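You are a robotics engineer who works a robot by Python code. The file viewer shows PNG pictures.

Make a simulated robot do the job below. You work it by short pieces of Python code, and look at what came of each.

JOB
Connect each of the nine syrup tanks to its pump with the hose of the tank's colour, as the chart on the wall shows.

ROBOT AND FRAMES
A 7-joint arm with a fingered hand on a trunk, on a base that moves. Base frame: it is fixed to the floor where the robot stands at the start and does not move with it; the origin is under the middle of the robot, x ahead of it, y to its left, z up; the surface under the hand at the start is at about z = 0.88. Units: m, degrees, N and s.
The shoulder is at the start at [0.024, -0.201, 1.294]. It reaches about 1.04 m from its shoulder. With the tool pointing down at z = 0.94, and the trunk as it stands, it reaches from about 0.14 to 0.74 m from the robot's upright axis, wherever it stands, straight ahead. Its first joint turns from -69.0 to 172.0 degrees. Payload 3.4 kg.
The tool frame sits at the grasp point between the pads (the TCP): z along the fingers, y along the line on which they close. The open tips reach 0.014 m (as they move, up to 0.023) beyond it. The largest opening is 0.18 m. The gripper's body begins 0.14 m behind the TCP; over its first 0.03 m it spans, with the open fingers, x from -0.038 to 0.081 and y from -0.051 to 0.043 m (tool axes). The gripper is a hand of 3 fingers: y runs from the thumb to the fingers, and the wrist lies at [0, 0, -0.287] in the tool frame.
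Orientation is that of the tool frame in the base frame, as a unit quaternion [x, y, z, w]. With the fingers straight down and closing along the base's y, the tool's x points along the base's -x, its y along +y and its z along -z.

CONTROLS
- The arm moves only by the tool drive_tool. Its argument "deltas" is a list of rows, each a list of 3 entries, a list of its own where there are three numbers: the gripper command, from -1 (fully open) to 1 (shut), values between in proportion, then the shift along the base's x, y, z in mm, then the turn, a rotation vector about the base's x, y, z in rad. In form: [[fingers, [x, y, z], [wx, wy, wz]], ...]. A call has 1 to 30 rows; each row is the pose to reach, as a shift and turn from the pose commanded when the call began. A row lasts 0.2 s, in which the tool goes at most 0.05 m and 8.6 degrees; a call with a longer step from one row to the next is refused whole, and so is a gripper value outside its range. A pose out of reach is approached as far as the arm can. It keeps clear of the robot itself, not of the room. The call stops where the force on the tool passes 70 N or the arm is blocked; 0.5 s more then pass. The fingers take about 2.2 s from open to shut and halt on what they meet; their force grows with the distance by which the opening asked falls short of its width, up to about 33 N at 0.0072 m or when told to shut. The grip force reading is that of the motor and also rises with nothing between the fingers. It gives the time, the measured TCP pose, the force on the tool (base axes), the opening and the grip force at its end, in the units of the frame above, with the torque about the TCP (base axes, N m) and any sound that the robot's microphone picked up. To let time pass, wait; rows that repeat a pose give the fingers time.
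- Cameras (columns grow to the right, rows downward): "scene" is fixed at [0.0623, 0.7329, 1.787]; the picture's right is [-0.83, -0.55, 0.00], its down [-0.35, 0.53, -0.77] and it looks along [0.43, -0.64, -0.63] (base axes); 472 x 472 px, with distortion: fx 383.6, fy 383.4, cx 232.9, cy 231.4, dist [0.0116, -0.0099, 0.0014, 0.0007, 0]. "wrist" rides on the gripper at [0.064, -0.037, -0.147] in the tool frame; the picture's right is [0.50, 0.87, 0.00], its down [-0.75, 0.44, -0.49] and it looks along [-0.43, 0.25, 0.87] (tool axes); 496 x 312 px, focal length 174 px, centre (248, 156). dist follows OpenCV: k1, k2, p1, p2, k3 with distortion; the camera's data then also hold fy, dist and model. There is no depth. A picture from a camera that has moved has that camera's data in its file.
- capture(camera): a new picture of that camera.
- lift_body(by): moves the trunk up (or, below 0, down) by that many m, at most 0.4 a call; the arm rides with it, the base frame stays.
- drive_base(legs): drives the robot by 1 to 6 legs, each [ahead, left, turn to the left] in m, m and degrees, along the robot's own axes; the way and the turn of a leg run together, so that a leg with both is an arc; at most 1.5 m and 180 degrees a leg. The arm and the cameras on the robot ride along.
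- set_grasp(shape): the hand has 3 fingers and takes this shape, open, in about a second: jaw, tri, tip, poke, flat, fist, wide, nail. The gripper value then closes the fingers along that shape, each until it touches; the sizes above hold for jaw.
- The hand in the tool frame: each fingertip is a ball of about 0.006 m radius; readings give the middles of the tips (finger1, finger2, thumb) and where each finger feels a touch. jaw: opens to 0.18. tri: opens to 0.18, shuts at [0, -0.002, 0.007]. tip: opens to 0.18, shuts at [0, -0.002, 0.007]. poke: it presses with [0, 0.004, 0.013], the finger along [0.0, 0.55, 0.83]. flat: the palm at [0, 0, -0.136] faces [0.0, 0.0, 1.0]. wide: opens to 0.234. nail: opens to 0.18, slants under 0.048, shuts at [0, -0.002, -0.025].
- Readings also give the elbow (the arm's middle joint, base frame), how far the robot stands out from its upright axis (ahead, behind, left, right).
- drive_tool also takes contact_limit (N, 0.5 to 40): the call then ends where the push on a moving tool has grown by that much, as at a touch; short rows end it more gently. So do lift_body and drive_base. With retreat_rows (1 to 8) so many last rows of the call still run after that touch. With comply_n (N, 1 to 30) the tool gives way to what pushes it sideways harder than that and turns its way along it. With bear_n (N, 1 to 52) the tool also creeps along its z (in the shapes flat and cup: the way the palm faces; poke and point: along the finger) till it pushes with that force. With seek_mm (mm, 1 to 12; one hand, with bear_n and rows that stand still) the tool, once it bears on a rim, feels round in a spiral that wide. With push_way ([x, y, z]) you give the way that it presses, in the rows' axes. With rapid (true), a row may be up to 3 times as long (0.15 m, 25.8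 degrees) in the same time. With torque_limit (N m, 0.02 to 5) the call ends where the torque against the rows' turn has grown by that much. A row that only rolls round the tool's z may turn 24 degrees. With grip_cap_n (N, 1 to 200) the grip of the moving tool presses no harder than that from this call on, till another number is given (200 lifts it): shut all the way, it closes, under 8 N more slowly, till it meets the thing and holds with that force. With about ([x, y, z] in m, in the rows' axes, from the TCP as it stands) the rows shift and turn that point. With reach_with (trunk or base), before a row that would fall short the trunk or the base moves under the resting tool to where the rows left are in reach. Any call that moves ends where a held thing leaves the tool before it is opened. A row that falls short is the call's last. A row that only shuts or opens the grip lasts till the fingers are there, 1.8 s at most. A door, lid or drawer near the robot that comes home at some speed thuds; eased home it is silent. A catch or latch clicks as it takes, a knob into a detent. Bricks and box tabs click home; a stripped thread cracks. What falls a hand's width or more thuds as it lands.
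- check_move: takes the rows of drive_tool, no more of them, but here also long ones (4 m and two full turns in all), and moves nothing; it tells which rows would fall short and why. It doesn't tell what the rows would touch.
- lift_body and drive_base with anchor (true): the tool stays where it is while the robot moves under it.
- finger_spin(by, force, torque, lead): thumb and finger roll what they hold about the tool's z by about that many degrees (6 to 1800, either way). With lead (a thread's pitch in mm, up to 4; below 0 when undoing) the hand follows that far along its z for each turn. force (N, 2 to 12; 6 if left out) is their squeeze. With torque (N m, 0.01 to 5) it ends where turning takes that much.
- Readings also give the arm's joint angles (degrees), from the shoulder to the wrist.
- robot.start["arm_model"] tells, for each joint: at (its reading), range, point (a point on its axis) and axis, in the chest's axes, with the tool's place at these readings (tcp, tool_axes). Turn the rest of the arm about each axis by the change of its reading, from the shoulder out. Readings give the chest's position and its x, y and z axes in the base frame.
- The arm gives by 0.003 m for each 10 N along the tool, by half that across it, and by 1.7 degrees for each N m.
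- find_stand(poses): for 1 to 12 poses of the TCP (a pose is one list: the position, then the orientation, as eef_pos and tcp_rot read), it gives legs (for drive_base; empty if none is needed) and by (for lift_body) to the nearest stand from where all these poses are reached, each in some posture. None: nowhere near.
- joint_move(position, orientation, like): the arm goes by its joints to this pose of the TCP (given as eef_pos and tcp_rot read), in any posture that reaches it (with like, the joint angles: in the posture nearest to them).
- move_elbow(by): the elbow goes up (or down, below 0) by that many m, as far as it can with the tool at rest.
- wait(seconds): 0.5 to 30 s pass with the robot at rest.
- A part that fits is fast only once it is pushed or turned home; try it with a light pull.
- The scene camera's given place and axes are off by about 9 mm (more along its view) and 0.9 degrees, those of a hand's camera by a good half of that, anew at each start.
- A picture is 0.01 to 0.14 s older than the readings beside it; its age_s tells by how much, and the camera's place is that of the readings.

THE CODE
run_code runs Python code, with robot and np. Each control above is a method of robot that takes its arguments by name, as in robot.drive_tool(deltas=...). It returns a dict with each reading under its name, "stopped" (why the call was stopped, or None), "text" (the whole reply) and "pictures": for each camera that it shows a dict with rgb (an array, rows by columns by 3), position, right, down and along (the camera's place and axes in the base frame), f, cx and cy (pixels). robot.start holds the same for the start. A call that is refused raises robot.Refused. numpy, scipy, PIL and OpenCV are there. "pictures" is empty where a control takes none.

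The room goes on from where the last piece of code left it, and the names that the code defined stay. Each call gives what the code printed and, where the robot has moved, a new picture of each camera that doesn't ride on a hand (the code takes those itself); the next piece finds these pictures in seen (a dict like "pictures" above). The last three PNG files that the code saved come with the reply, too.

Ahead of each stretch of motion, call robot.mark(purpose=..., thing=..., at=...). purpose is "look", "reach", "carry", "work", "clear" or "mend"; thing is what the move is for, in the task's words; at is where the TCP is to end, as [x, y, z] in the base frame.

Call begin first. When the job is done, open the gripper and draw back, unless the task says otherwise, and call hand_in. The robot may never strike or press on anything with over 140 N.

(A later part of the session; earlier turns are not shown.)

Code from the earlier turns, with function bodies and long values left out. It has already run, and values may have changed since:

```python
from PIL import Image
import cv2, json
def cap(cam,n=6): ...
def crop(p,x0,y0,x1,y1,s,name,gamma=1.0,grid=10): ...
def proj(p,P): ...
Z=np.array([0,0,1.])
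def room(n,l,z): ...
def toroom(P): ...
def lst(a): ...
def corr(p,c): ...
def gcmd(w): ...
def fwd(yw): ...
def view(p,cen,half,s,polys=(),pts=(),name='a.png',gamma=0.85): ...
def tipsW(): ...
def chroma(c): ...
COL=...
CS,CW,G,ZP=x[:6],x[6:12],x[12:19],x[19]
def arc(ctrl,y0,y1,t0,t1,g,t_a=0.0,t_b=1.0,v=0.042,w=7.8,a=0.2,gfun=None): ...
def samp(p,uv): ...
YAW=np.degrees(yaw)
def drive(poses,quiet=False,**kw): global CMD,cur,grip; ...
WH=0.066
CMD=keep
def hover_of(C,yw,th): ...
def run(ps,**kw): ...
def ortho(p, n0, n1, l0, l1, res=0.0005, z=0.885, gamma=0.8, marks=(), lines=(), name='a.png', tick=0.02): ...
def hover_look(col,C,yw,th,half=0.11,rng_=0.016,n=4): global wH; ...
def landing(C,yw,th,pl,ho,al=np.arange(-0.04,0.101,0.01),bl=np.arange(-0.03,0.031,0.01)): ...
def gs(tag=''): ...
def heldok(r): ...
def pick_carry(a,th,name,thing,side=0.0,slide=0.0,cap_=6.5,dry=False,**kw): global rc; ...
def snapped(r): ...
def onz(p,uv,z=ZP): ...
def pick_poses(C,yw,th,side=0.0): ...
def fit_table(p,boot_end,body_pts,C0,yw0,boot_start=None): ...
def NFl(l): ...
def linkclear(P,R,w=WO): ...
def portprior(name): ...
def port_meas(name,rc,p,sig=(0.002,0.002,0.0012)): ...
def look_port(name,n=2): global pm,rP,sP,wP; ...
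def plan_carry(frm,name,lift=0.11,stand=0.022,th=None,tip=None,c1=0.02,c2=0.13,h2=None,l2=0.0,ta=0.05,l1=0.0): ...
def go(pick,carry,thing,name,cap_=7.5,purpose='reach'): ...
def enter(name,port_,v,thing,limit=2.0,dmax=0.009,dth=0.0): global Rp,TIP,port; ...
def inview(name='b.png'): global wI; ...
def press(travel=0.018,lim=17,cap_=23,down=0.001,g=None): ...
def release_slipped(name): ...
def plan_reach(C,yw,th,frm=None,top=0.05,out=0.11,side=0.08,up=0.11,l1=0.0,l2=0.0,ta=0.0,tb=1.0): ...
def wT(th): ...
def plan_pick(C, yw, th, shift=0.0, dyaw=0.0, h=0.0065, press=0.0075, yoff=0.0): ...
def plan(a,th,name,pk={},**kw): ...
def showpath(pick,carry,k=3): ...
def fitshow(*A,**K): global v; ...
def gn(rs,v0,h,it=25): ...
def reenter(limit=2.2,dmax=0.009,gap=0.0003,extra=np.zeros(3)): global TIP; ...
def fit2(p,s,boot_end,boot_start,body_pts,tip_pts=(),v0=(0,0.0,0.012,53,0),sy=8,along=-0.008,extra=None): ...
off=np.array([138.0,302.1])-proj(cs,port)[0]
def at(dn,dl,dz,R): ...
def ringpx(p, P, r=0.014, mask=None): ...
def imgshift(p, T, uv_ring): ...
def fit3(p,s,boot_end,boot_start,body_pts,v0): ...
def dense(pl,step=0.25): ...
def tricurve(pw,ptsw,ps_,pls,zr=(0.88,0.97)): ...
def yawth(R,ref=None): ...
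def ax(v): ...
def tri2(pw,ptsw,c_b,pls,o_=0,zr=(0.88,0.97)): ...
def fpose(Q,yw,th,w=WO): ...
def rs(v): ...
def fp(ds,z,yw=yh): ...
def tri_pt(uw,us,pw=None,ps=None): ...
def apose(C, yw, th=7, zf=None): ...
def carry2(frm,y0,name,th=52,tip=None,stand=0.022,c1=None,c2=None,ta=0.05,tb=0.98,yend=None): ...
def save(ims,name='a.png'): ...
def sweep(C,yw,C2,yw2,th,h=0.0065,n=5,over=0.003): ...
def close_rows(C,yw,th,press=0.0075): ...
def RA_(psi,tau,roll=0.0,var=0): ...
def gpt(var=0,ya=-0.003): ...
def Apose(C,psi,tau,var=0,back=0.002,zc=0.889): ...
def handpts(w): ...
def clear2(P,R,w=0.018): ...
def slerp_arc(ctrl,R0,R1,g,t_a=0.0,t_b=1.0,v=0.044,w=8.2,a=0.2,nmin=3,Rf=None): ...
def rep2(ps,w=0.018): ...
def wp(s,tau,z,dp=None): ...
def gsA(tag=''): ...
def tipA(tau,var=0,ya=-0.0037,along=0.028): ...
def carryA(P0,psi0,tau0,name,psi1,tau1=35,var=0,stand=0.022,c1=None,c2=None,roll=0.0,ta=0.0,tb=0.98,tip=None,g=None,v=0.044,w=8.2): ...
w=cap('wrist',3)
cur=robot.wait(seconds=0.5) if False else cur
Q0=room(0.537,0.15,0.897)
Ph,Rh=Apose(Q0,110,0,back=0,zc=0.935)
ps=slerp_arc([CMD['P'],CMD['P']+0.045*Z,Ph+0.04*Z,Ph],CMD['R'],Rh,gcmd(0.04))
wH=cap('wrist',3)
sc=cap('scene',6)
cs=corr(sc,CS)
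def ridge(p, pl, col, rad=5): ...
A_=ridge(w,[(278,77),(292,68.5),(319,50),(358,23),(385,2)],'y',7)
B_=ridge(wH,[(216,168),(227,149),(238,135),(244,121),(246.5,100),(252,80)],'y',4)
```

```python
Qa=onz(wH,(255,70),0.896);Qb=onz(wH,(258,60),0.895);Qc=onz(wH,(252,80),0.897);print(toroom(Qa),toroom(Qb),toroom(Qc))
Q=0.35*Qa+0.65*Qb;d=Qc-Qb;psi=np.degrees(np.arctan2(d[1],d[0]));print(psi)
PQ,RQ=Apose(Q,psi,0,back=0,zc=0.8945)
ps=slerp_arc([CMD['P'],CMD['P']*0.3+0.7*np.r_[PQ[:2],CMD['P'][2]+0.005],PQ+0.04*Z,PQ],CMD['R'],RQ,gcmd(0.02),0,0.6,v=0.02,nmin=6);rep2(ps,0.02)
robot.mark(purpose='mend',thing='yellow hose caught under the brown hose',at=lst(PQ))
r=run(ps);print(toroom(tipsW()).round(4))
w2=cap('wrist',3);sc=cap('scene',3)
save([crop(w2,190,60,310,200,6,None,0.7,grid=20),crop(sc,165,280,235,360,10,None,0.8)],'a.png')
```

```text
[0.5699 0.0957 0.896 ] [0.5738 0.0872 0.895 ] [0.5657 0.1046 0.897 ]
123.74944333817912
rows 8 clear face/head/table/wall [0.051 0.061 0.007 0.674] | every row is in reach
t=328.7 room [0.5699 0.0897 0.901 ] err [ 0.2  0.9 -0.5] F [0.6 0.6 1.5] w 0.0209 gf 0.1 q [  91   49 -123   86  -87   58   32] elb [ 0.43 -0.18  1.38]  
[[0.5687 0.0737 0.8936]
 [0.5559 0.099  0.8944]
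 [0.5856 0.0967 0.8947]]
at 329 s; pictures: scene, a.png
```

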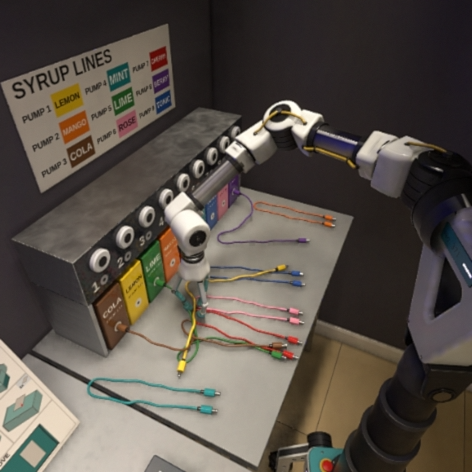

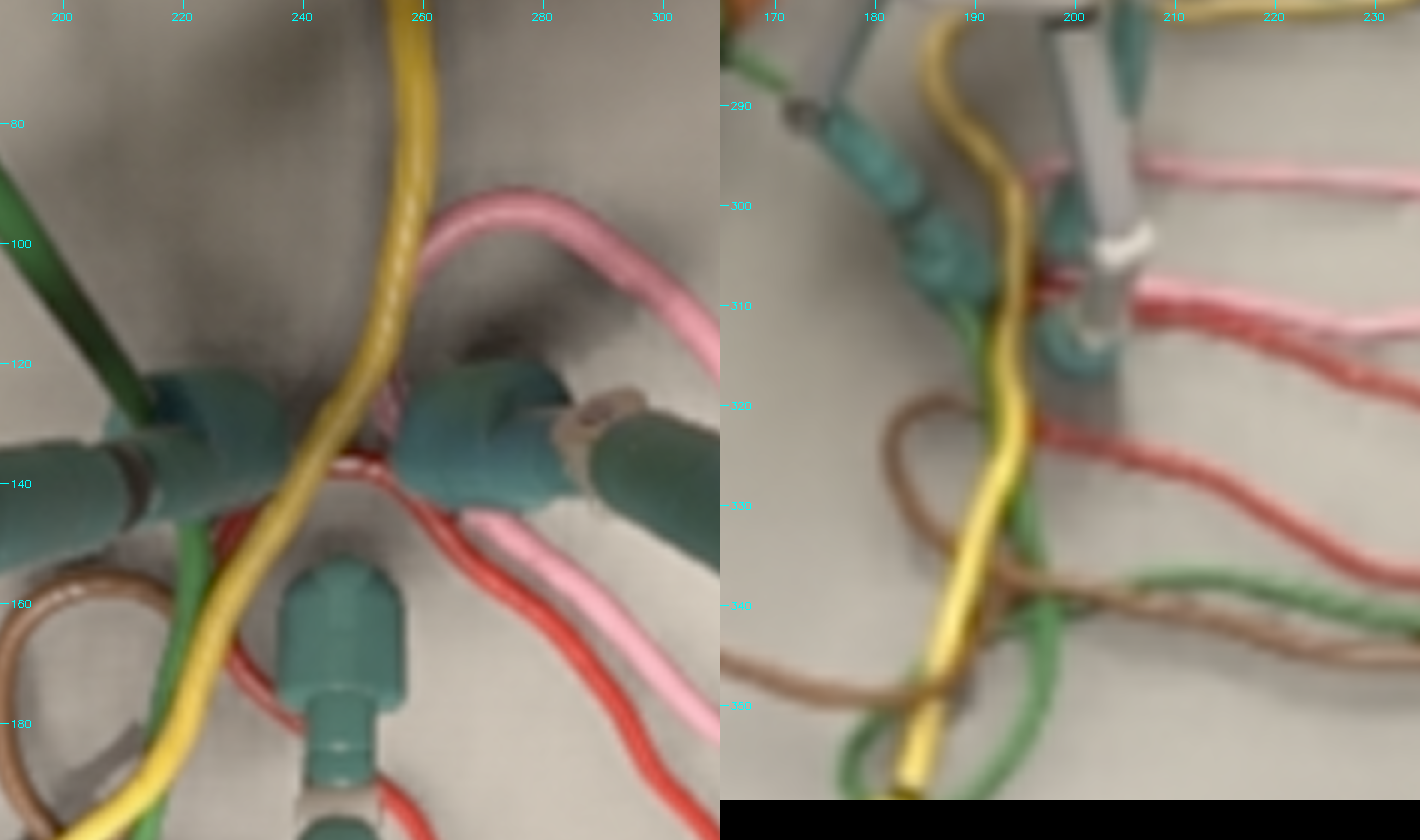

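```python
P=CMD['P']-0.001*Z;g=1.0
r=drive([(P,RQ,g),(P,RQ,g)],grip_cap_n=10);gsA('closed')
w2=cap('wrist',2)
save([crop(w2,190,60,310,200,6,None,0.7,grid=20)],'a.png')
```

```text
t=329.8 room [0.5702 0.0899 0.9008] err [0.5 1.  0.3] F [ 0.1 -0.6  0.9] w 0.0014 gf 0.0 q [  91   49 -123   86  -87   58   32] elb [ 0.43 -0.18  1.38]  
    closed tips [[9.4, 6.6, 8.6], [-9.4, 5.5, 8.4], [-0.2, -9.7, 7.9]] gf 0.0 touch [] Wz [12.1 12.4 12.9]
at 330 s; pictures: scene, a.png
```

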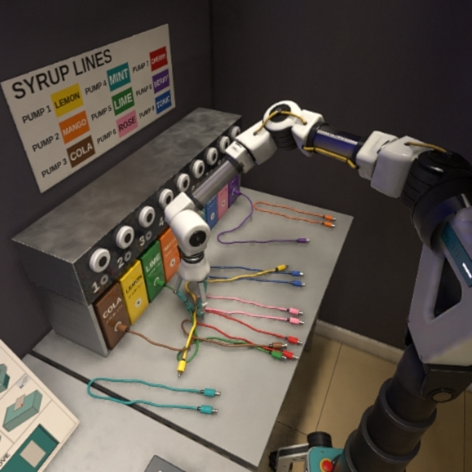

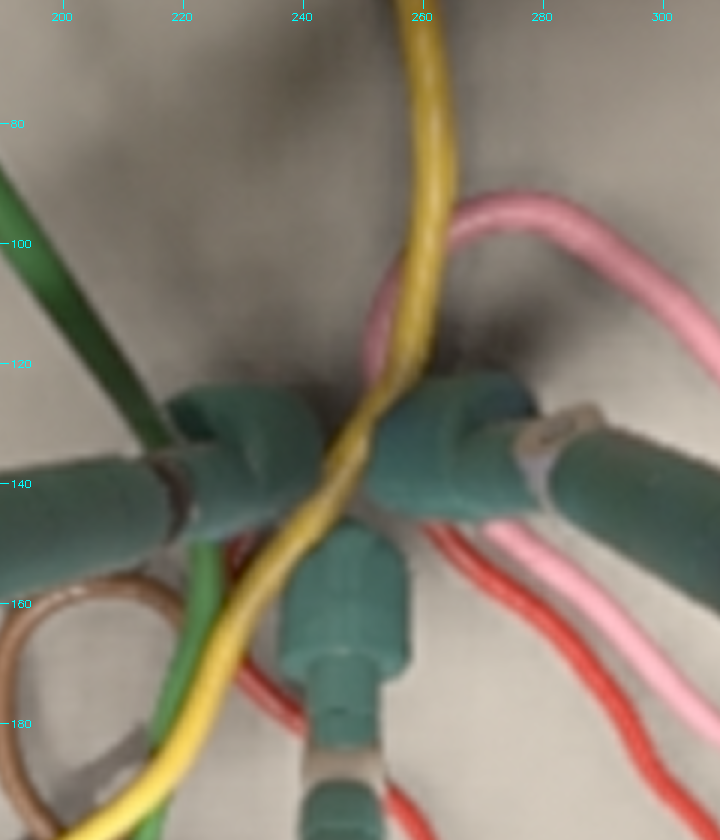

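```python
r=drive([(P,RQ,g),(P,RQ,g)],grip_cap_n=10);gsA('closed');print(r['text'])
w2=cap('wrist',2)
save([crop(w2,215,105,280,170,12,None,0.6,grid=20)],'a.png')
```

```text
t=330.6 room [0.5702 0.0898 0.9009] err [0.5 0.9 0.4] F [ 0.3 -0.6  0.7] w 0.0011 gf 10.5 q [  91   49 -123   86  -87   58   32] elb [ 0.43 -0.18  1.38]  
    closed tips [[7.1, 4.1, 8.0], [-5.9, 5.1, 7.8], [0.6, -7.2, 7.6]] gf 10.5 touch [] Wz [12.9 13.1 13.3]
time: 330.6
eef_pos: [0.5499, 0.1755, 0.9009]
tcp_rot: [0.882, -0.471, -0.001, -0.002]
ft_force: [0.4, -0.5, 0.7]
mean force: [-0.19, -0.21, 1.33]
moment: [-0.04, -0.03, 0.0]
gripper_width: 0.0011
grip_force: 10.5
shape: tri
fingertips: [[0.0071, 0.0041, 0.008], [-0.0059, 0.0051, 0.0078], [0.0006, -0.0072, 0.0076]]
joint angles: [91.1, 48.6, -123.2, 85.7, -86.8, 57.5, 32.3]
elbow: [0.4542, -0.1123, 1.3814]
joints allow a turn about the tool's z of: [140.0, -200.0]
trunk travel left (down, up): [-0.498, 0.044]
robot x, y, heading: [-0.0387, 0.1468, 30.2]
stands out: [0.62, 0.284, 0.269, 0.562]
chest position: [-0.0308, 0.1443, 1.392]
chest axes: [[0.8651, 0.5016, -0.004], [-0.5016, 0.8651, 0.0048], [0.0059, -0.0021, 1.0]]
at 331 s; pictures: scene, a.png
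```

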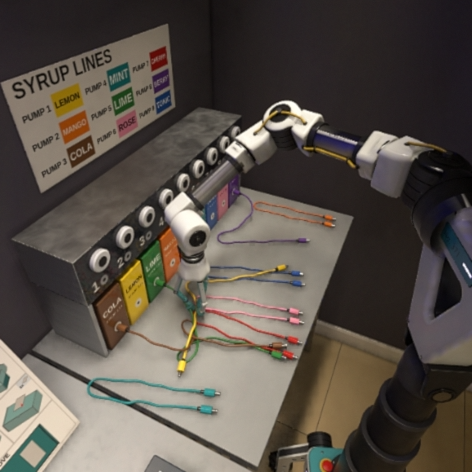

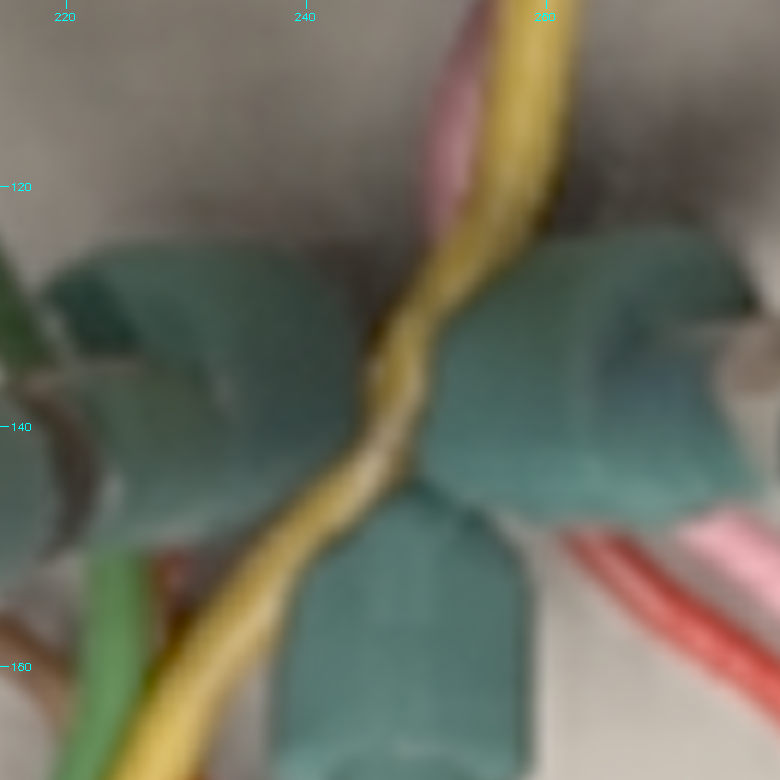

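```python
P0=CMD['P'].copy();P1=room(0.598,-0.035,0.918);psi1=psi-22
Rf=lambda u:RA_(psi+(psi1-psi)*u,0)
ps=slerp_arc([P0,P0+room(0.012,-0.025,0.012),P1+room(0,0.05,0),P1],RQ,Rf(1),g,0,0.45,v=0.02,w=6,Rf=Rf);rep2(ps,0.002)
robot.mark(purpose='mend',thing='yellow hose, out from under the brown hose',at=lst(P1))
r=drive(ps,contact_limit=4);gsA('pulled')
w2=cap('wrist',2);sc=cap('scene',3)
save([crop(w2,130,40,350,280,3.3,None,0.7,grid=20),crop(sc,110,240,270,390,5.3,None,0.8,grid=20)],'a.png')
```

```text
rows 11 clear face/head/table/wall [0.041 0.032 0.007 0.532] | every row is in reach
t=336.4 room [ 0.598  -0.0346  0.9178] err [ 0.   0.4 -0.2] F [-0.9  0.5 -0.4] w 0.0003 gf 9.6 q [  92   62 -122   84  -86   60   38] elb [ 0.38 -0.26  1.38]  
    pulled tips [[7.1, 4.1, 8.0], [2.1, 5.1, 6.0], [0.6, -7.2, 7.6]] gf 9.6 touch [] Wz [29.8 31.8 30.2]
at 336 s; pictures: scene, a.png
```

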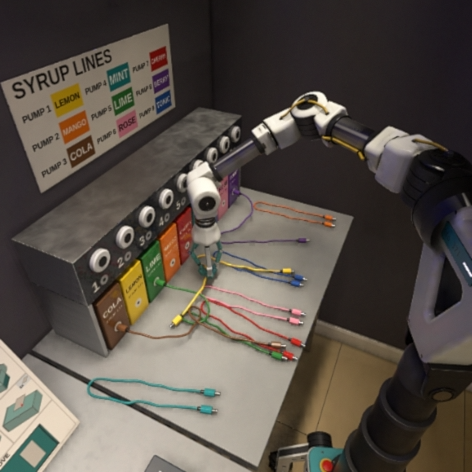

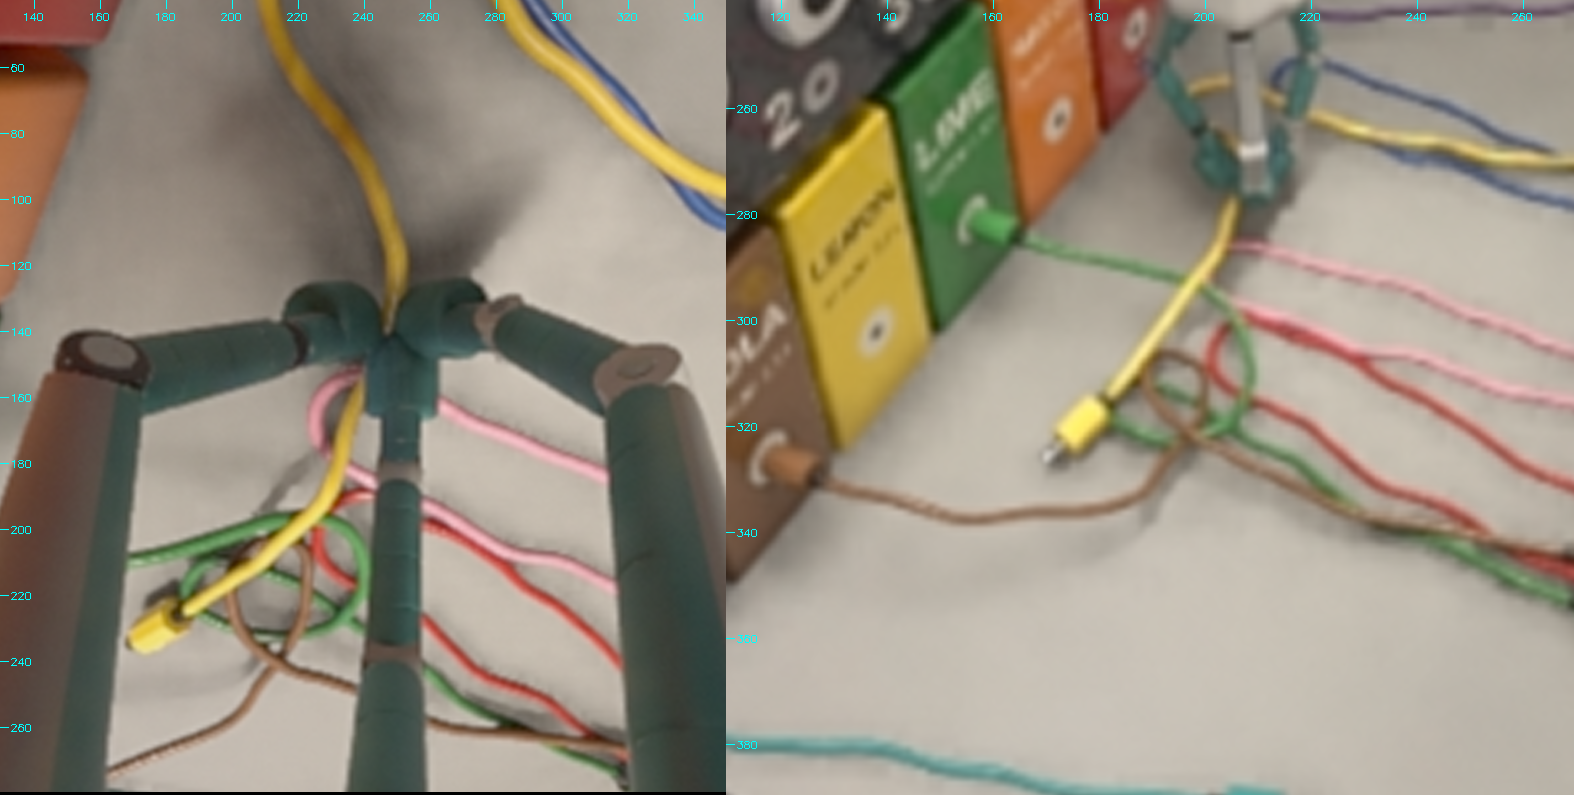

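```python
cs=corr(sc,CS)
Yp=tri_pt((175.5,230),(177.3,319.3),w2);Yb=tri_pt((186,224.5),(182,313.8),w2)
Gp=CMD['P']-0.007*Z;d=toroom(Yp-Gp);print(d,np.degrees(np.arctan2(d[1],d[0])),np.degrees(np.arctan2(*toroom(Yp-Yb)[[1,0]])))
ortho(sc,0.24,0.74,-0.4,0.42,res=0.0008,name='o.png',tick=0.05);
```

```text
[0.6024 0.1544 0.8987] gap 6.3
[0.5947 0.1321 0.9   ] gap 1.4
[ 0.0044  0.1894 -0.0123] 88.68009208815988 71.08392371529102
at 336 s; pictures: o.png
```

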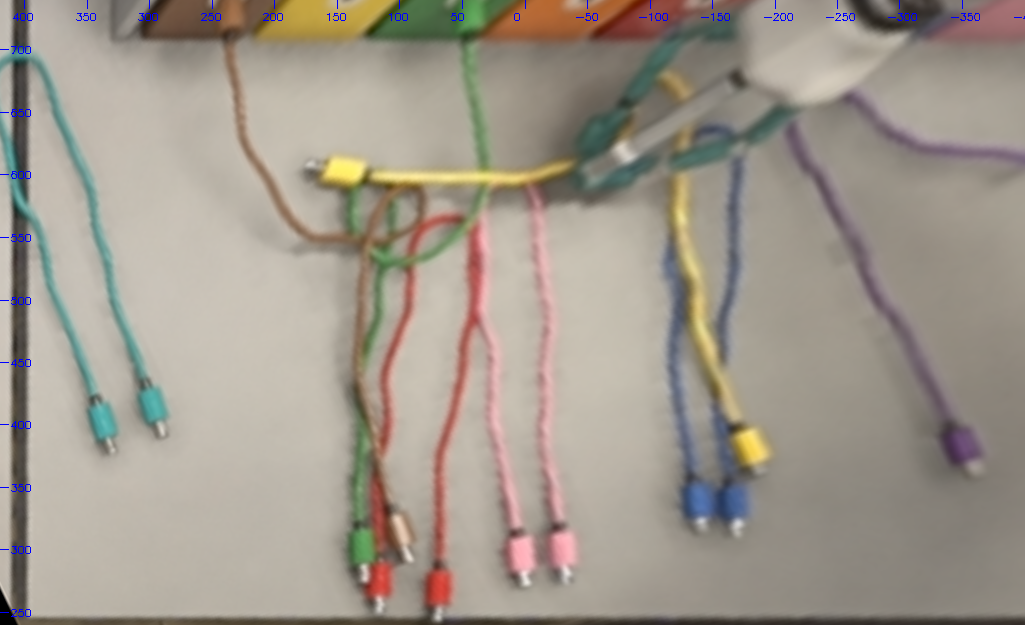

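```python
P0=CMD['P'].copy();P2=room(0.468,0.037,0.904);psi2=psi1-3
Rf=lambda u:RA_(psi1+(psi2-psi1)*u,0)
ps=slerp_arc([P0,P0+room(-0.01,0.0,0.13),P2+room(0.0,0.02,0.13),P2],Rf(0),Rf(1),g,0,1,v=0.032,w=6,Rf=Rf);rep2(ps,0.002)
print([toroom(p[0]).round(3).tolist() for p in ps])
robot.mark(purpose='mend',thing='yellow hose, its plug onto bare table',at=lst(P2))
r=drive(ps);gsA('laid')
w2=cap('wrist',2);sc=cap('scene',3);cs=corr(sc,CS)
save([crop(w2,130,40,350,280,3.3,None,0.7,grid=20)],'a.png')
ortho(sc,0.24,0.74,-0.4,0.42,res=0.0008,name='o.png',tick=0.05);
```

```text
rows 12 clear face/head/table/wall [0.042 0.034 0.01  0.532] | every row is in reach
[[0.597, -0.035, 0.926], [0.593, -0.033, 0.949], [0.582, -0.027, 0.976], [0.567, -0.017, 0.996], [0.549, -0.004, 1.006], [0.529, 0.009, 1.008], [0.51, 0.021, 1.002], [0.493, 0.031, 0.987], [0.479, 0.038, 0.965], [0.471, 0.04, 0.935], [0.468, 0.038, 0.912], [0.468, 0.037, 0.904]]
t=339.3 room [0.4681 0.0345 0.9038] err [ 0.1 -2.5 -0.2] F [ 0.6 -0.3  0. ] w 0.0003 gf 10.0 q [  93   61 -125  107  -99   59   68] elb [ 0.39 -0.26  1.38]  
    laid tips [[7.1, 4.1, 8.0], [2.1, 5.1, 6.0], [0.6, -7.2, 7.6]] gf 10.0 touch [] Wz [15.8 17.8 16.2]
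at 340 s; pictures: scene, a.png, o.png
```

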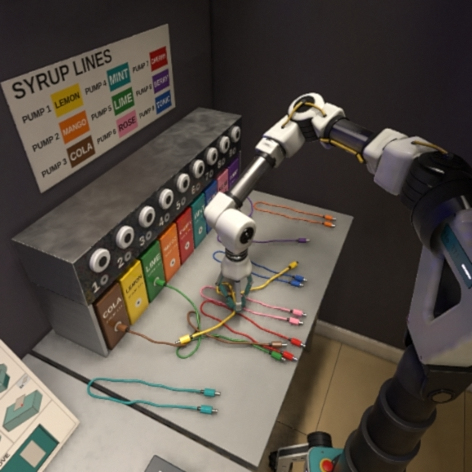

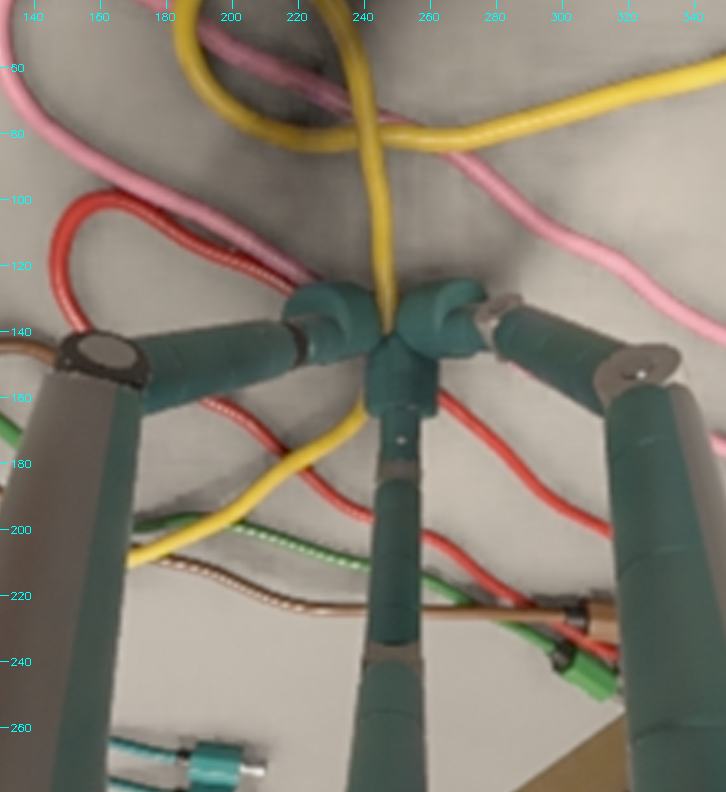

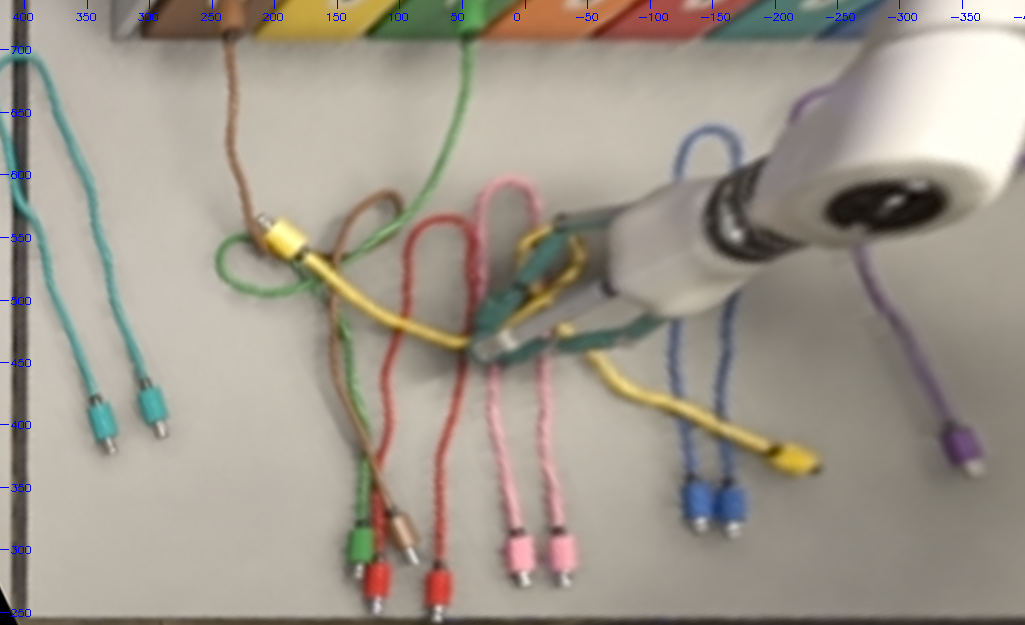

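```python
crop(sc,160,320,220,370,12,'b.png',0.8)
P0=CMD['P'].copy();P3=room(0.445,0.047,0.904);psi3=psi2+24
Rf=lambda u:RA_(psi2+(psi3-psi2)*u,0)
ps=slerp_arc([P0,P0+room(-0.005,0.0,0.06),P3+room(0.0,0.0,0.06),P3],Rf(0),Rf(1),g,0.15,0.8,v=0.02,w=6,Rf=Rf);rep2(ps,0.002)
r=drive(ps);gsA('laid')
w2=cap('wrist',2);sc=cap('scene',3);cs=corr(sc,CS)
ortho(sc,0.24,0.74,-0.4,0.42,res=0.0008,name='o.png',tick=0.05);
```

```text
rows 8 clear face/head/table/wall [0.172 0.164 0.01  0.602] | every row is in reach
t=341.8 room [0.4453 0.0466 0.9041] err [ 0.3 -0.4  0.1] F [-0.1 -0.9 -0.4] w 0.0003 gf 10.2 q [  92   60 -125  110 -101   59   50] elb [ 0.39 -0.25  1.38]  
    laid tips [[7.1, 4.1, 8.0], [2.1, 5.1, 6.0], [0.6, -7.2, 7.6]] gf 10.2 touch [] Wz [16.1 18.1 16.5]
at 343 s; pictures: scene, b.png, o.png
```

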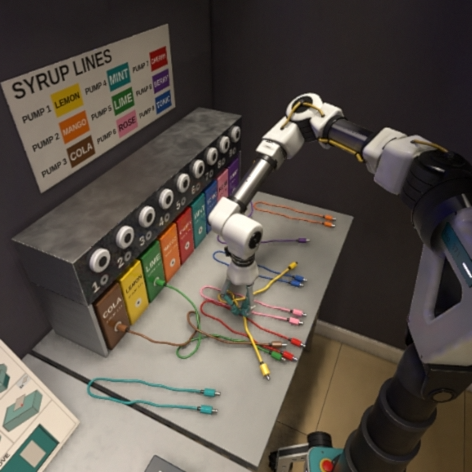

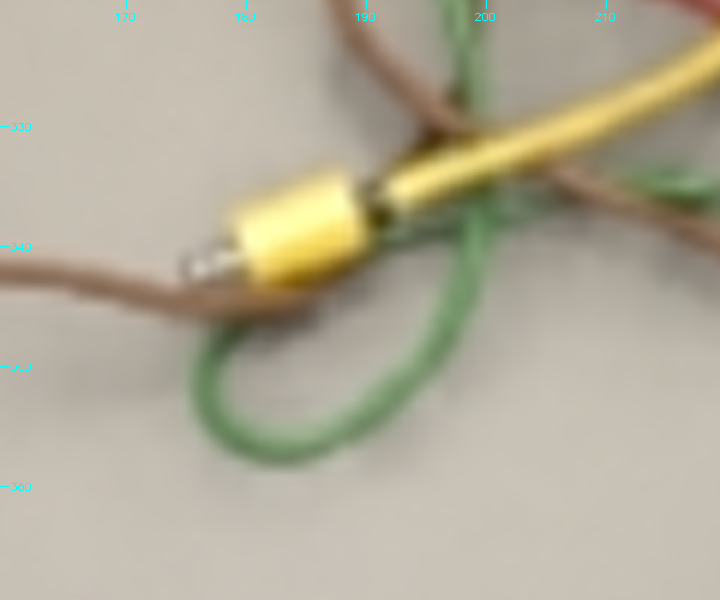

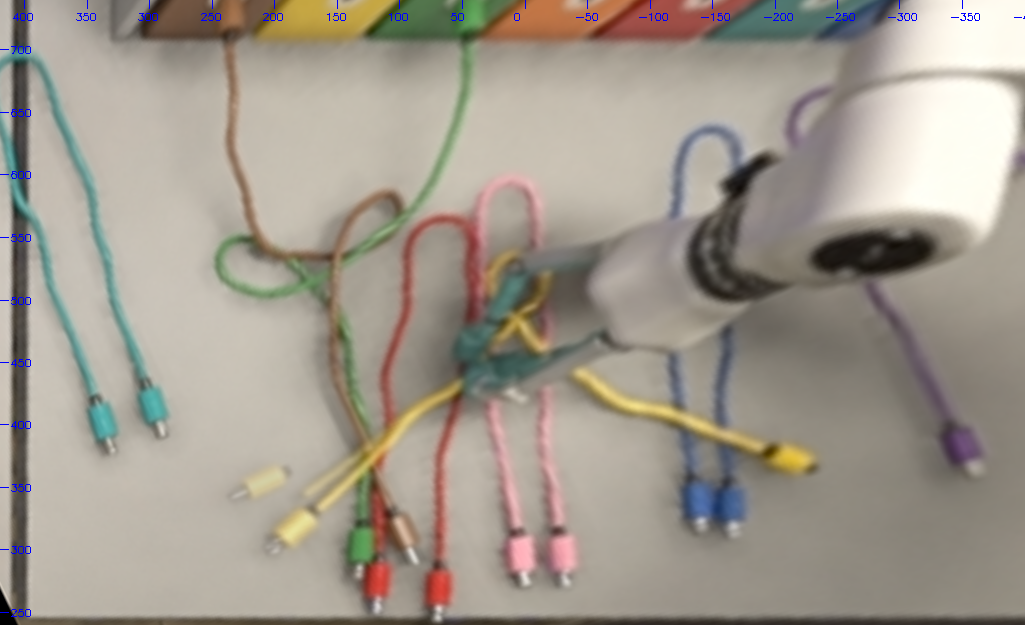

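```python
w2=cap('wrist',2);sc=cap('scene',3);cs=corr(sc,CS)
Image.fromarray(cv2.resize(np.clip(255*(w2['rgb']/255)**0.7,0,255).astype(np.uint8),None,fx=2.4,fy=2.4,interpolation=cv2.INTER_CUBIC)).save('w.png')
crop(sc,200,270,310,400,7,'b.png',0.8,grid=20);
```

```text
at 343 s; pictures: w.png, b.png
```

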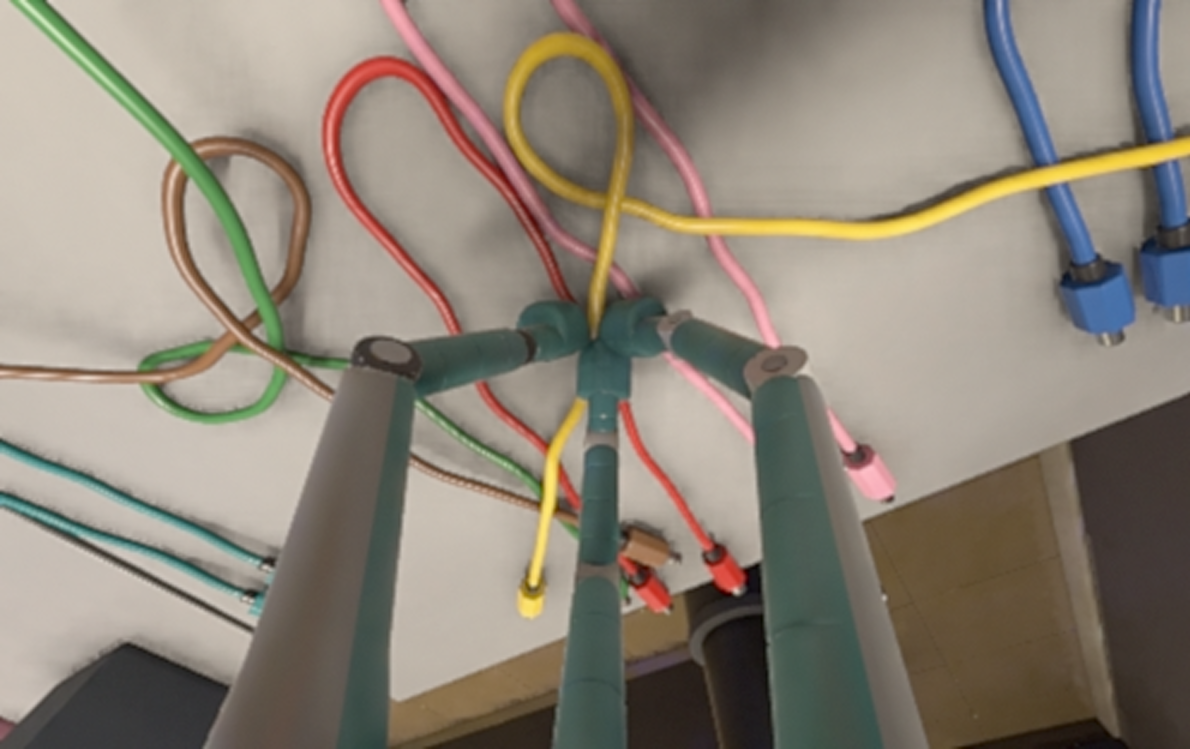

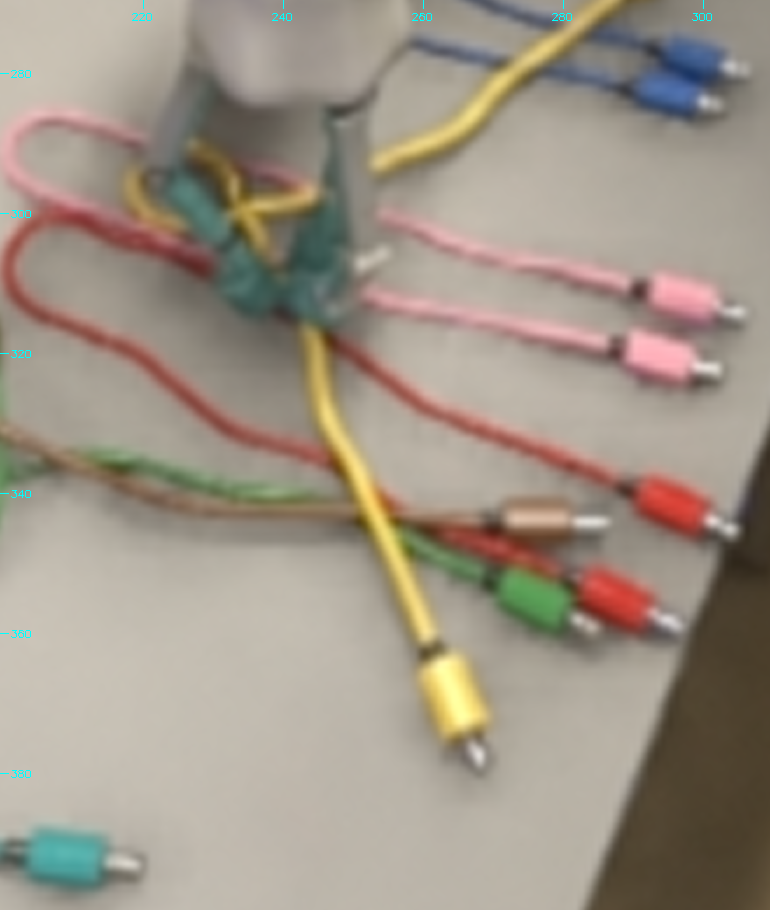

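```python
Yp=tri_pt((221.0,249.3),(264.5,369),w2);Yb=tri_pt((222.8,243),(261.3,362.4),w2)
print(toroom(onz(w2,(221,249.3),0.888)),toroom(onz(sc,np.array([264.5,369])-off,0.888)))
save([crop(w2,200,215,270,270,12,None,0.8)],'a.png')
```

```text
[0.3151 0.1881 0.8944] gap 0.3
[0.3278 0.1738 0.896 ] gap 1.7
[0.3075 0.1955 0.888 ] [0.316  0.1842 0.888 ]
at 343 s; pictures: a.png
```

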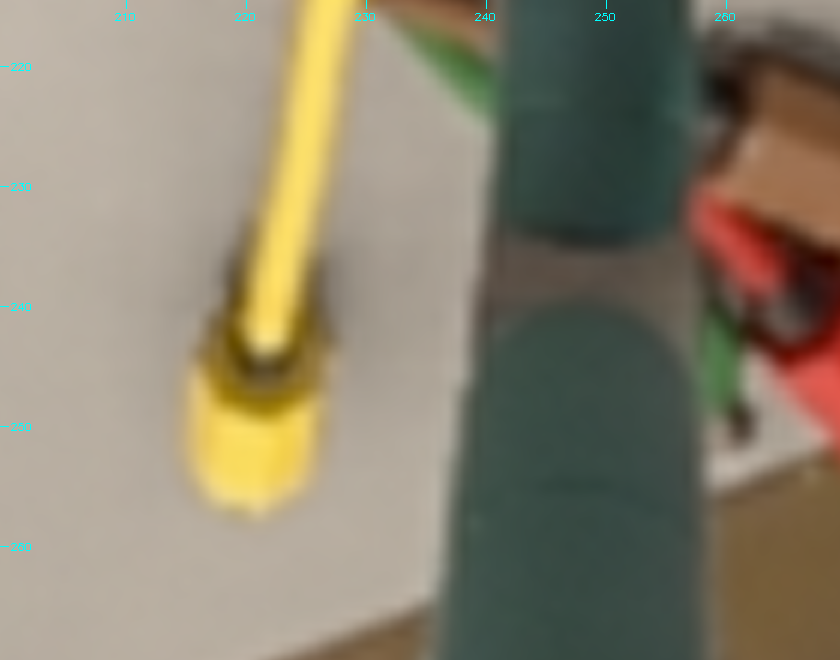

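```python
P0=CMD['P'].copy();P4=room(0.458,0.056,0.902);psi4=psi3-24
Rf=lambda u:RA_(psi3+(psi4-psi3)*u,0)
ps=slerp_arc([P0,P0+room(0.004,0.003,0.004),P4+room(-0.004,-0.003,0.004),P4],Rf(0),Rf(1),g,0,1,v=0.02,w=4.5,Rf=Rf)
r=drive(ps);sc=cap('scene',1);cs=corr(sc,CS)
ortho(sc,0.24,0.74,-0.4,0.42,res=0.0008,name='o.png',tick=0.05);
```

```text
t=344.4 room [0.4575 0.0562 0.9015] err [-0.5  0.2 -0.5] F [-0.2 -0.6  0.9] w 0.0003 gf 10.0 q [  92   58 -123  108 -100   59   72] elb [ 0.4  -0.24  1.38]
at 345 s; pictures: scene, o.png
```

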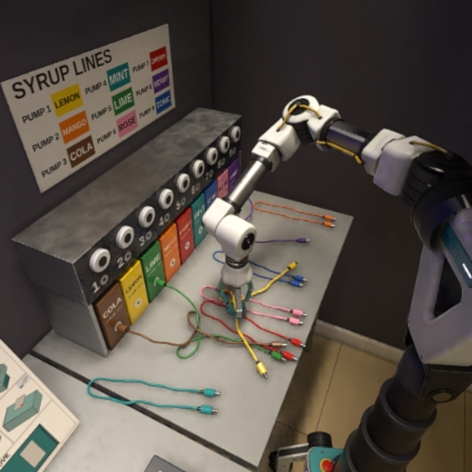

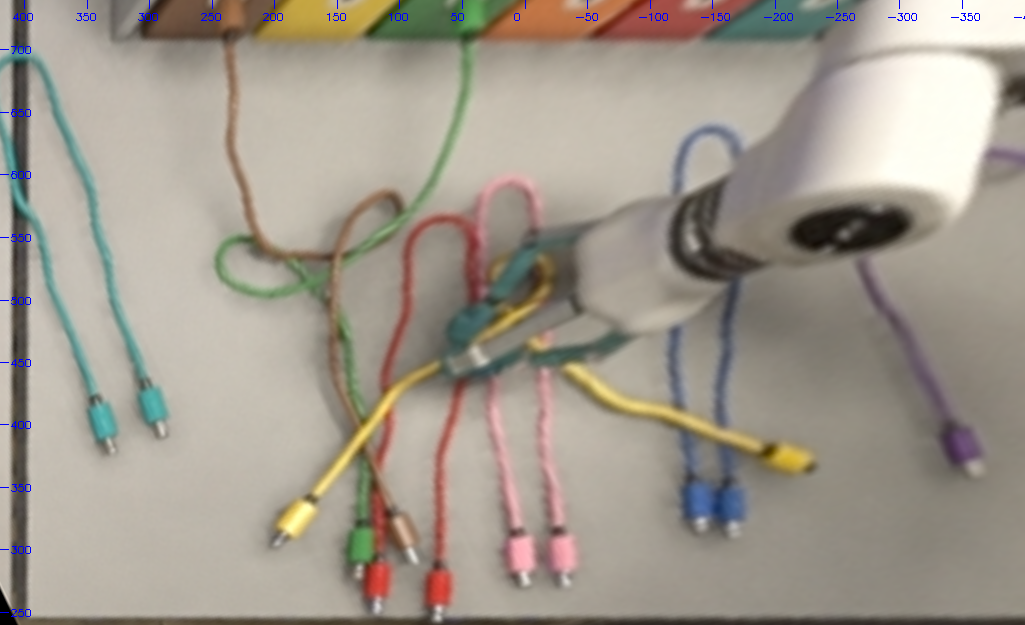

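```python
P0=CMD['P'].copy();R0=CMD['R']
Cy=room(0.325,0.185,ZP);yb=360+YAW+141+8
H2,R2=hover_of(Cy,yb,49);H2=H2+0.008*Z
y0=yawth(RA_(psi4,0)@np.eye(3),400)[0];print(y0)
go_=arc([P0,P0+0.08*Z,H2+0.05*Z,H2],y0,yb,0,49,gcmd(WH),0.12,1.0,w=8.4,gfun=lambda t:gcmd(0.022+(WH-0.022)*np.clip((t-0.15)/0.4,0,1)))
ps=[(P0,R0,gcmd(0.022))]+go_;rep2(ps,0.05)
robot.mark(purpose='reach',thing='yellow hose plug',at=lst(H2))
r=run(ps)
sc=cap('scene',3);cs=corr(sc,CS)
a=hover_look('y',Cy,yb-8,49)
ortho(sc,0.24,0.74,-0.4,0.42,res=0.0008,name='o.png',tick=0.05);
```

```text
368.7494433381791
rows 28 clear face/head/table/wall [0.122 0.104 0.008 0.596] | every row is in reach
t=351.4 room [0.3436 0.1735 0.9498] err [ 0.2 -0.4  2. ] F [ 0.5 -0.3  0. ] w 0.0656 gf 0.1 q [  75   55 -115   93  -46   62 -116] elb [ 0.4  -0.22  1.31]  
(array([0.3116, 0.2427, 0.8881]), np.float64(493.89793685773685), 16) [0.3449 0.1925 0.8881]
at 351 s; pictures: scene, a.png, o.png
```

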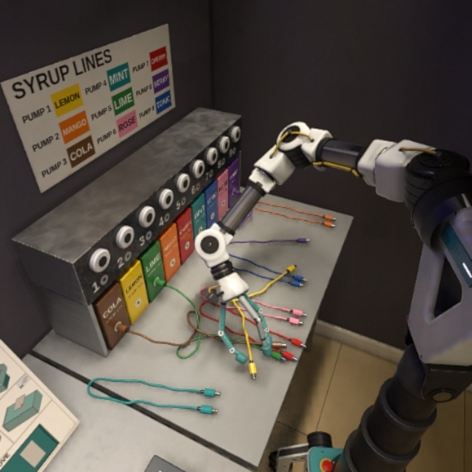

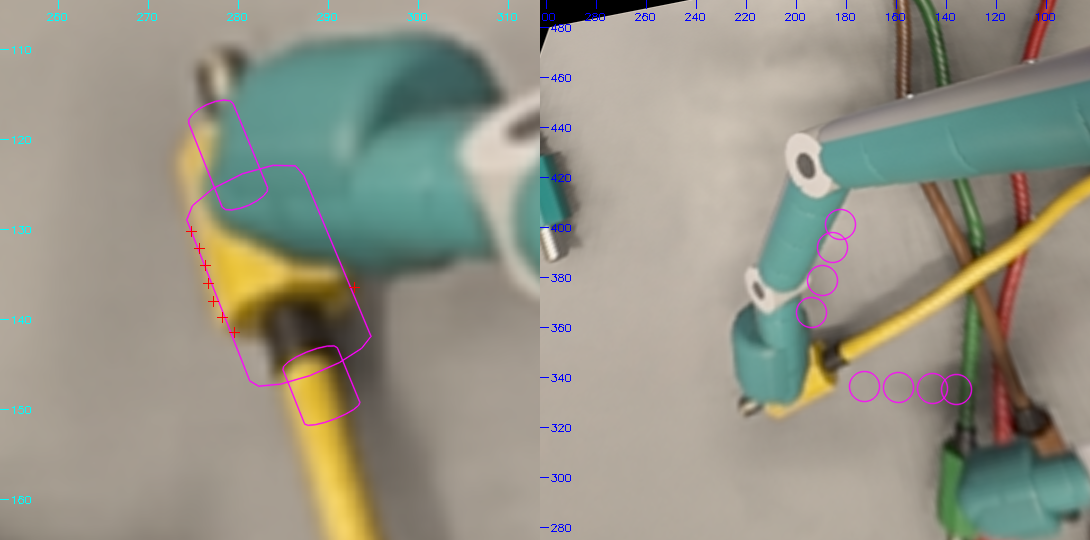

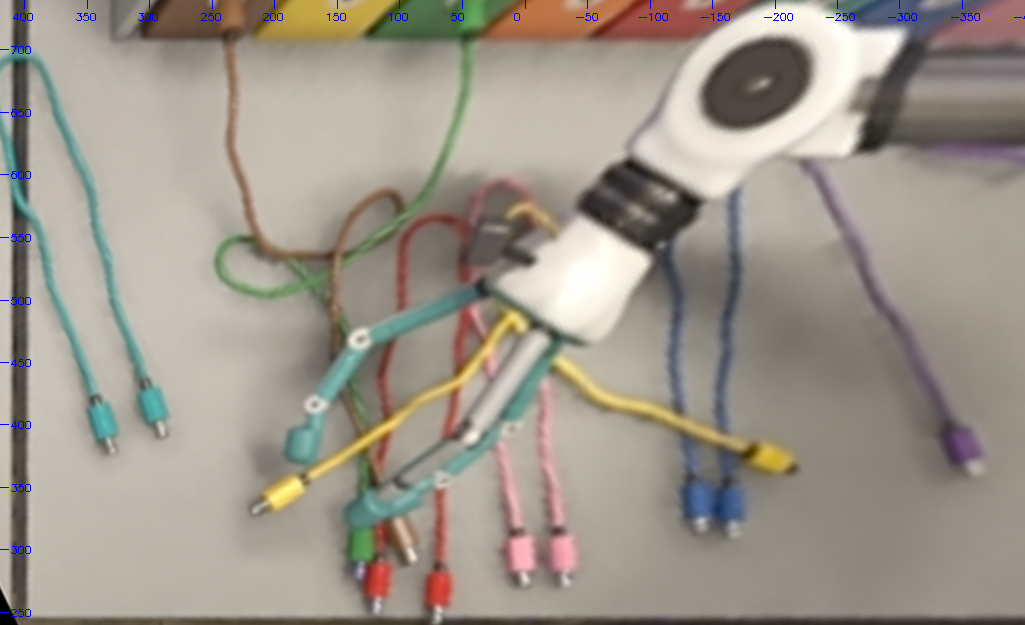

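```python
Cy,ywy,im=fit_table(wH,(287.8,144.3),[(273.4,122),(275,131),(278.5,141),(293,135.5)],room(0.343,0.197,ZP),490,boot_start=(286.2,138.8))
print(proj(corr(wH,CW),Cy+0.025*fwd(ywy)));save([im])
pics={k:v_ for k,v_ in globals().items() if isinstance(v_,dict) and 'rgb' in v_ and v_['rgb'].shape[1]==496}
for k,p in pics.items(): print(k,toroom(p['position']).round(3),toroom(p['along']).round(2))
```

```text
[0.3427 0.1981 0.8881] 489.43512734799265 [1.2 2.8 2.2 2.6 1.9 0.5 0.5 1.5]
[[277.7352 112.3032]]
p [0.576 0.022 1.056] [ 0.63  0.43 -0.65]
w0 [0.651 0.151 1.037] [-0.38  0.44 -0.81]
q [0.563 0.122 1.062] [ 0.63  0.36 -0.69]
w1 [0.651 0.151 1.035] [-0.38  0.44 -0.82]
w2 [0.505 0.004 1.052] [-0.4   0.29 -0.87]
w3 [ 0.542 -0.515  1.055] [ 0.62  0.43 -0.66]
w4 [ 0.55  -0.532  1.094] [ 0.5   0.48 -0.72]
w5 [ 0.434 -0.25   1.028] [-0.26 -0.58 -0.77]
w [0.585 0.161 1.021] [-0.57  0.63 -0.54]
w6 [0.402 0.269 1.031] [-0.33 -0.55 -0.77]
w7 [0.402 0.269 1.026] [-0.33 -0.55 -0.77]
w8 [0.403 0.269 1.023] [-0.33 -0.55 -0.77]
w9 [0.402 0.27  1.023] [-0.33 -0.55 -0.77]
w10 [0.404 0.267 1.036] [-0.33 -0.55 -0.77]
w11 [0.403 0.268 1.091] [-0.33 -0.55 -0.77]
w12 [0.407 0.272 1.018] [-0.35 -0.58 -0.73]
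w13 [0.407 0.274 1.016] [-0.35 -0.58 -0.73]
w14 [0.406 0.274 1.049] [-0.35 -0.58 -0.73]
w15 [0.407 0.273 1.068] [-0.35 -0.58 -0.73]
cw [0.587 0.158 1.024] [-0.57  0.63 -0.53]
w16 [0.543 0.022 1.059] [ 0.59  0.43 -0.68]
w17 [0.572 0.021 1.054] [ 0.63  0.43 -0.64]
w18 [0.576 0.022 1.056] [ 0.63  0.43 -0.65]
w19 [0.585 0.022 1.06 ] [ 0.63  0.43 -0.65]
w20 [0.573 0.022 1.05 ] [ 0.63  0.43 -0.65]
w21 [0.573 0.022 1.05 ] [ 0.64  0.43 -0.64]
w22 [0.579 0.023 1.052] [ 0.63  0.42 -0.65]
wD [0.409 0.21  1.188] [ 0.44 -0.52 -0.73]
wP [0.546 0.121 1.029] [ 0.75  0.38 -0.54]
wH [0.449 0.186 1.075] [-0.64 -0.11 -0.76]
wa [ 0.562 -0.405  1.027] [ 0.58 -0.3  -0.76]
wb [ 0.555 -0.476  1.006] [ 0.6   0.43 -0.68]
wI [0.533 0.125 1.02 ] [ 0.8   0.34 -0.49]
wF [0.567 0.123 1.063] [ 0.63  0.35 -0.69]
c1 [0.537 0.087 1.159] [ 0.23  0.52 -0.82]
c2 [0.656 0.111 1.058] [-0.4   0.48 -0.79]
at 351 s; pictures: a.png
```

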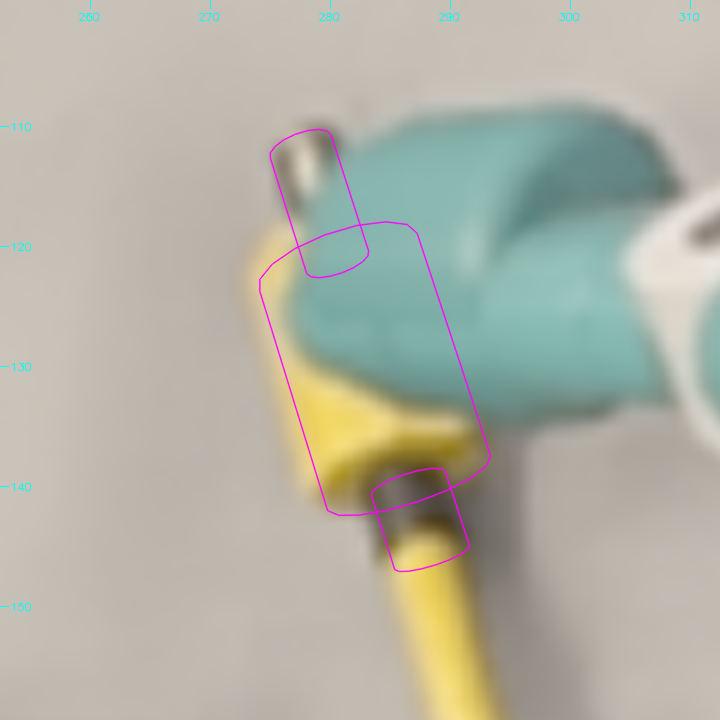

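```python
ims=[view(globals()[k],(245,137),26,9,name=None,gamma=0.6) for k in ('w17','w18','w20','wb','wP','wF')]
Image.fromarray(np.vstack([np.hstack(ims[:3]),np.hstack(ims[3:])])).save('a.png')
```

```text
at 351 s; pictures: a.png
```

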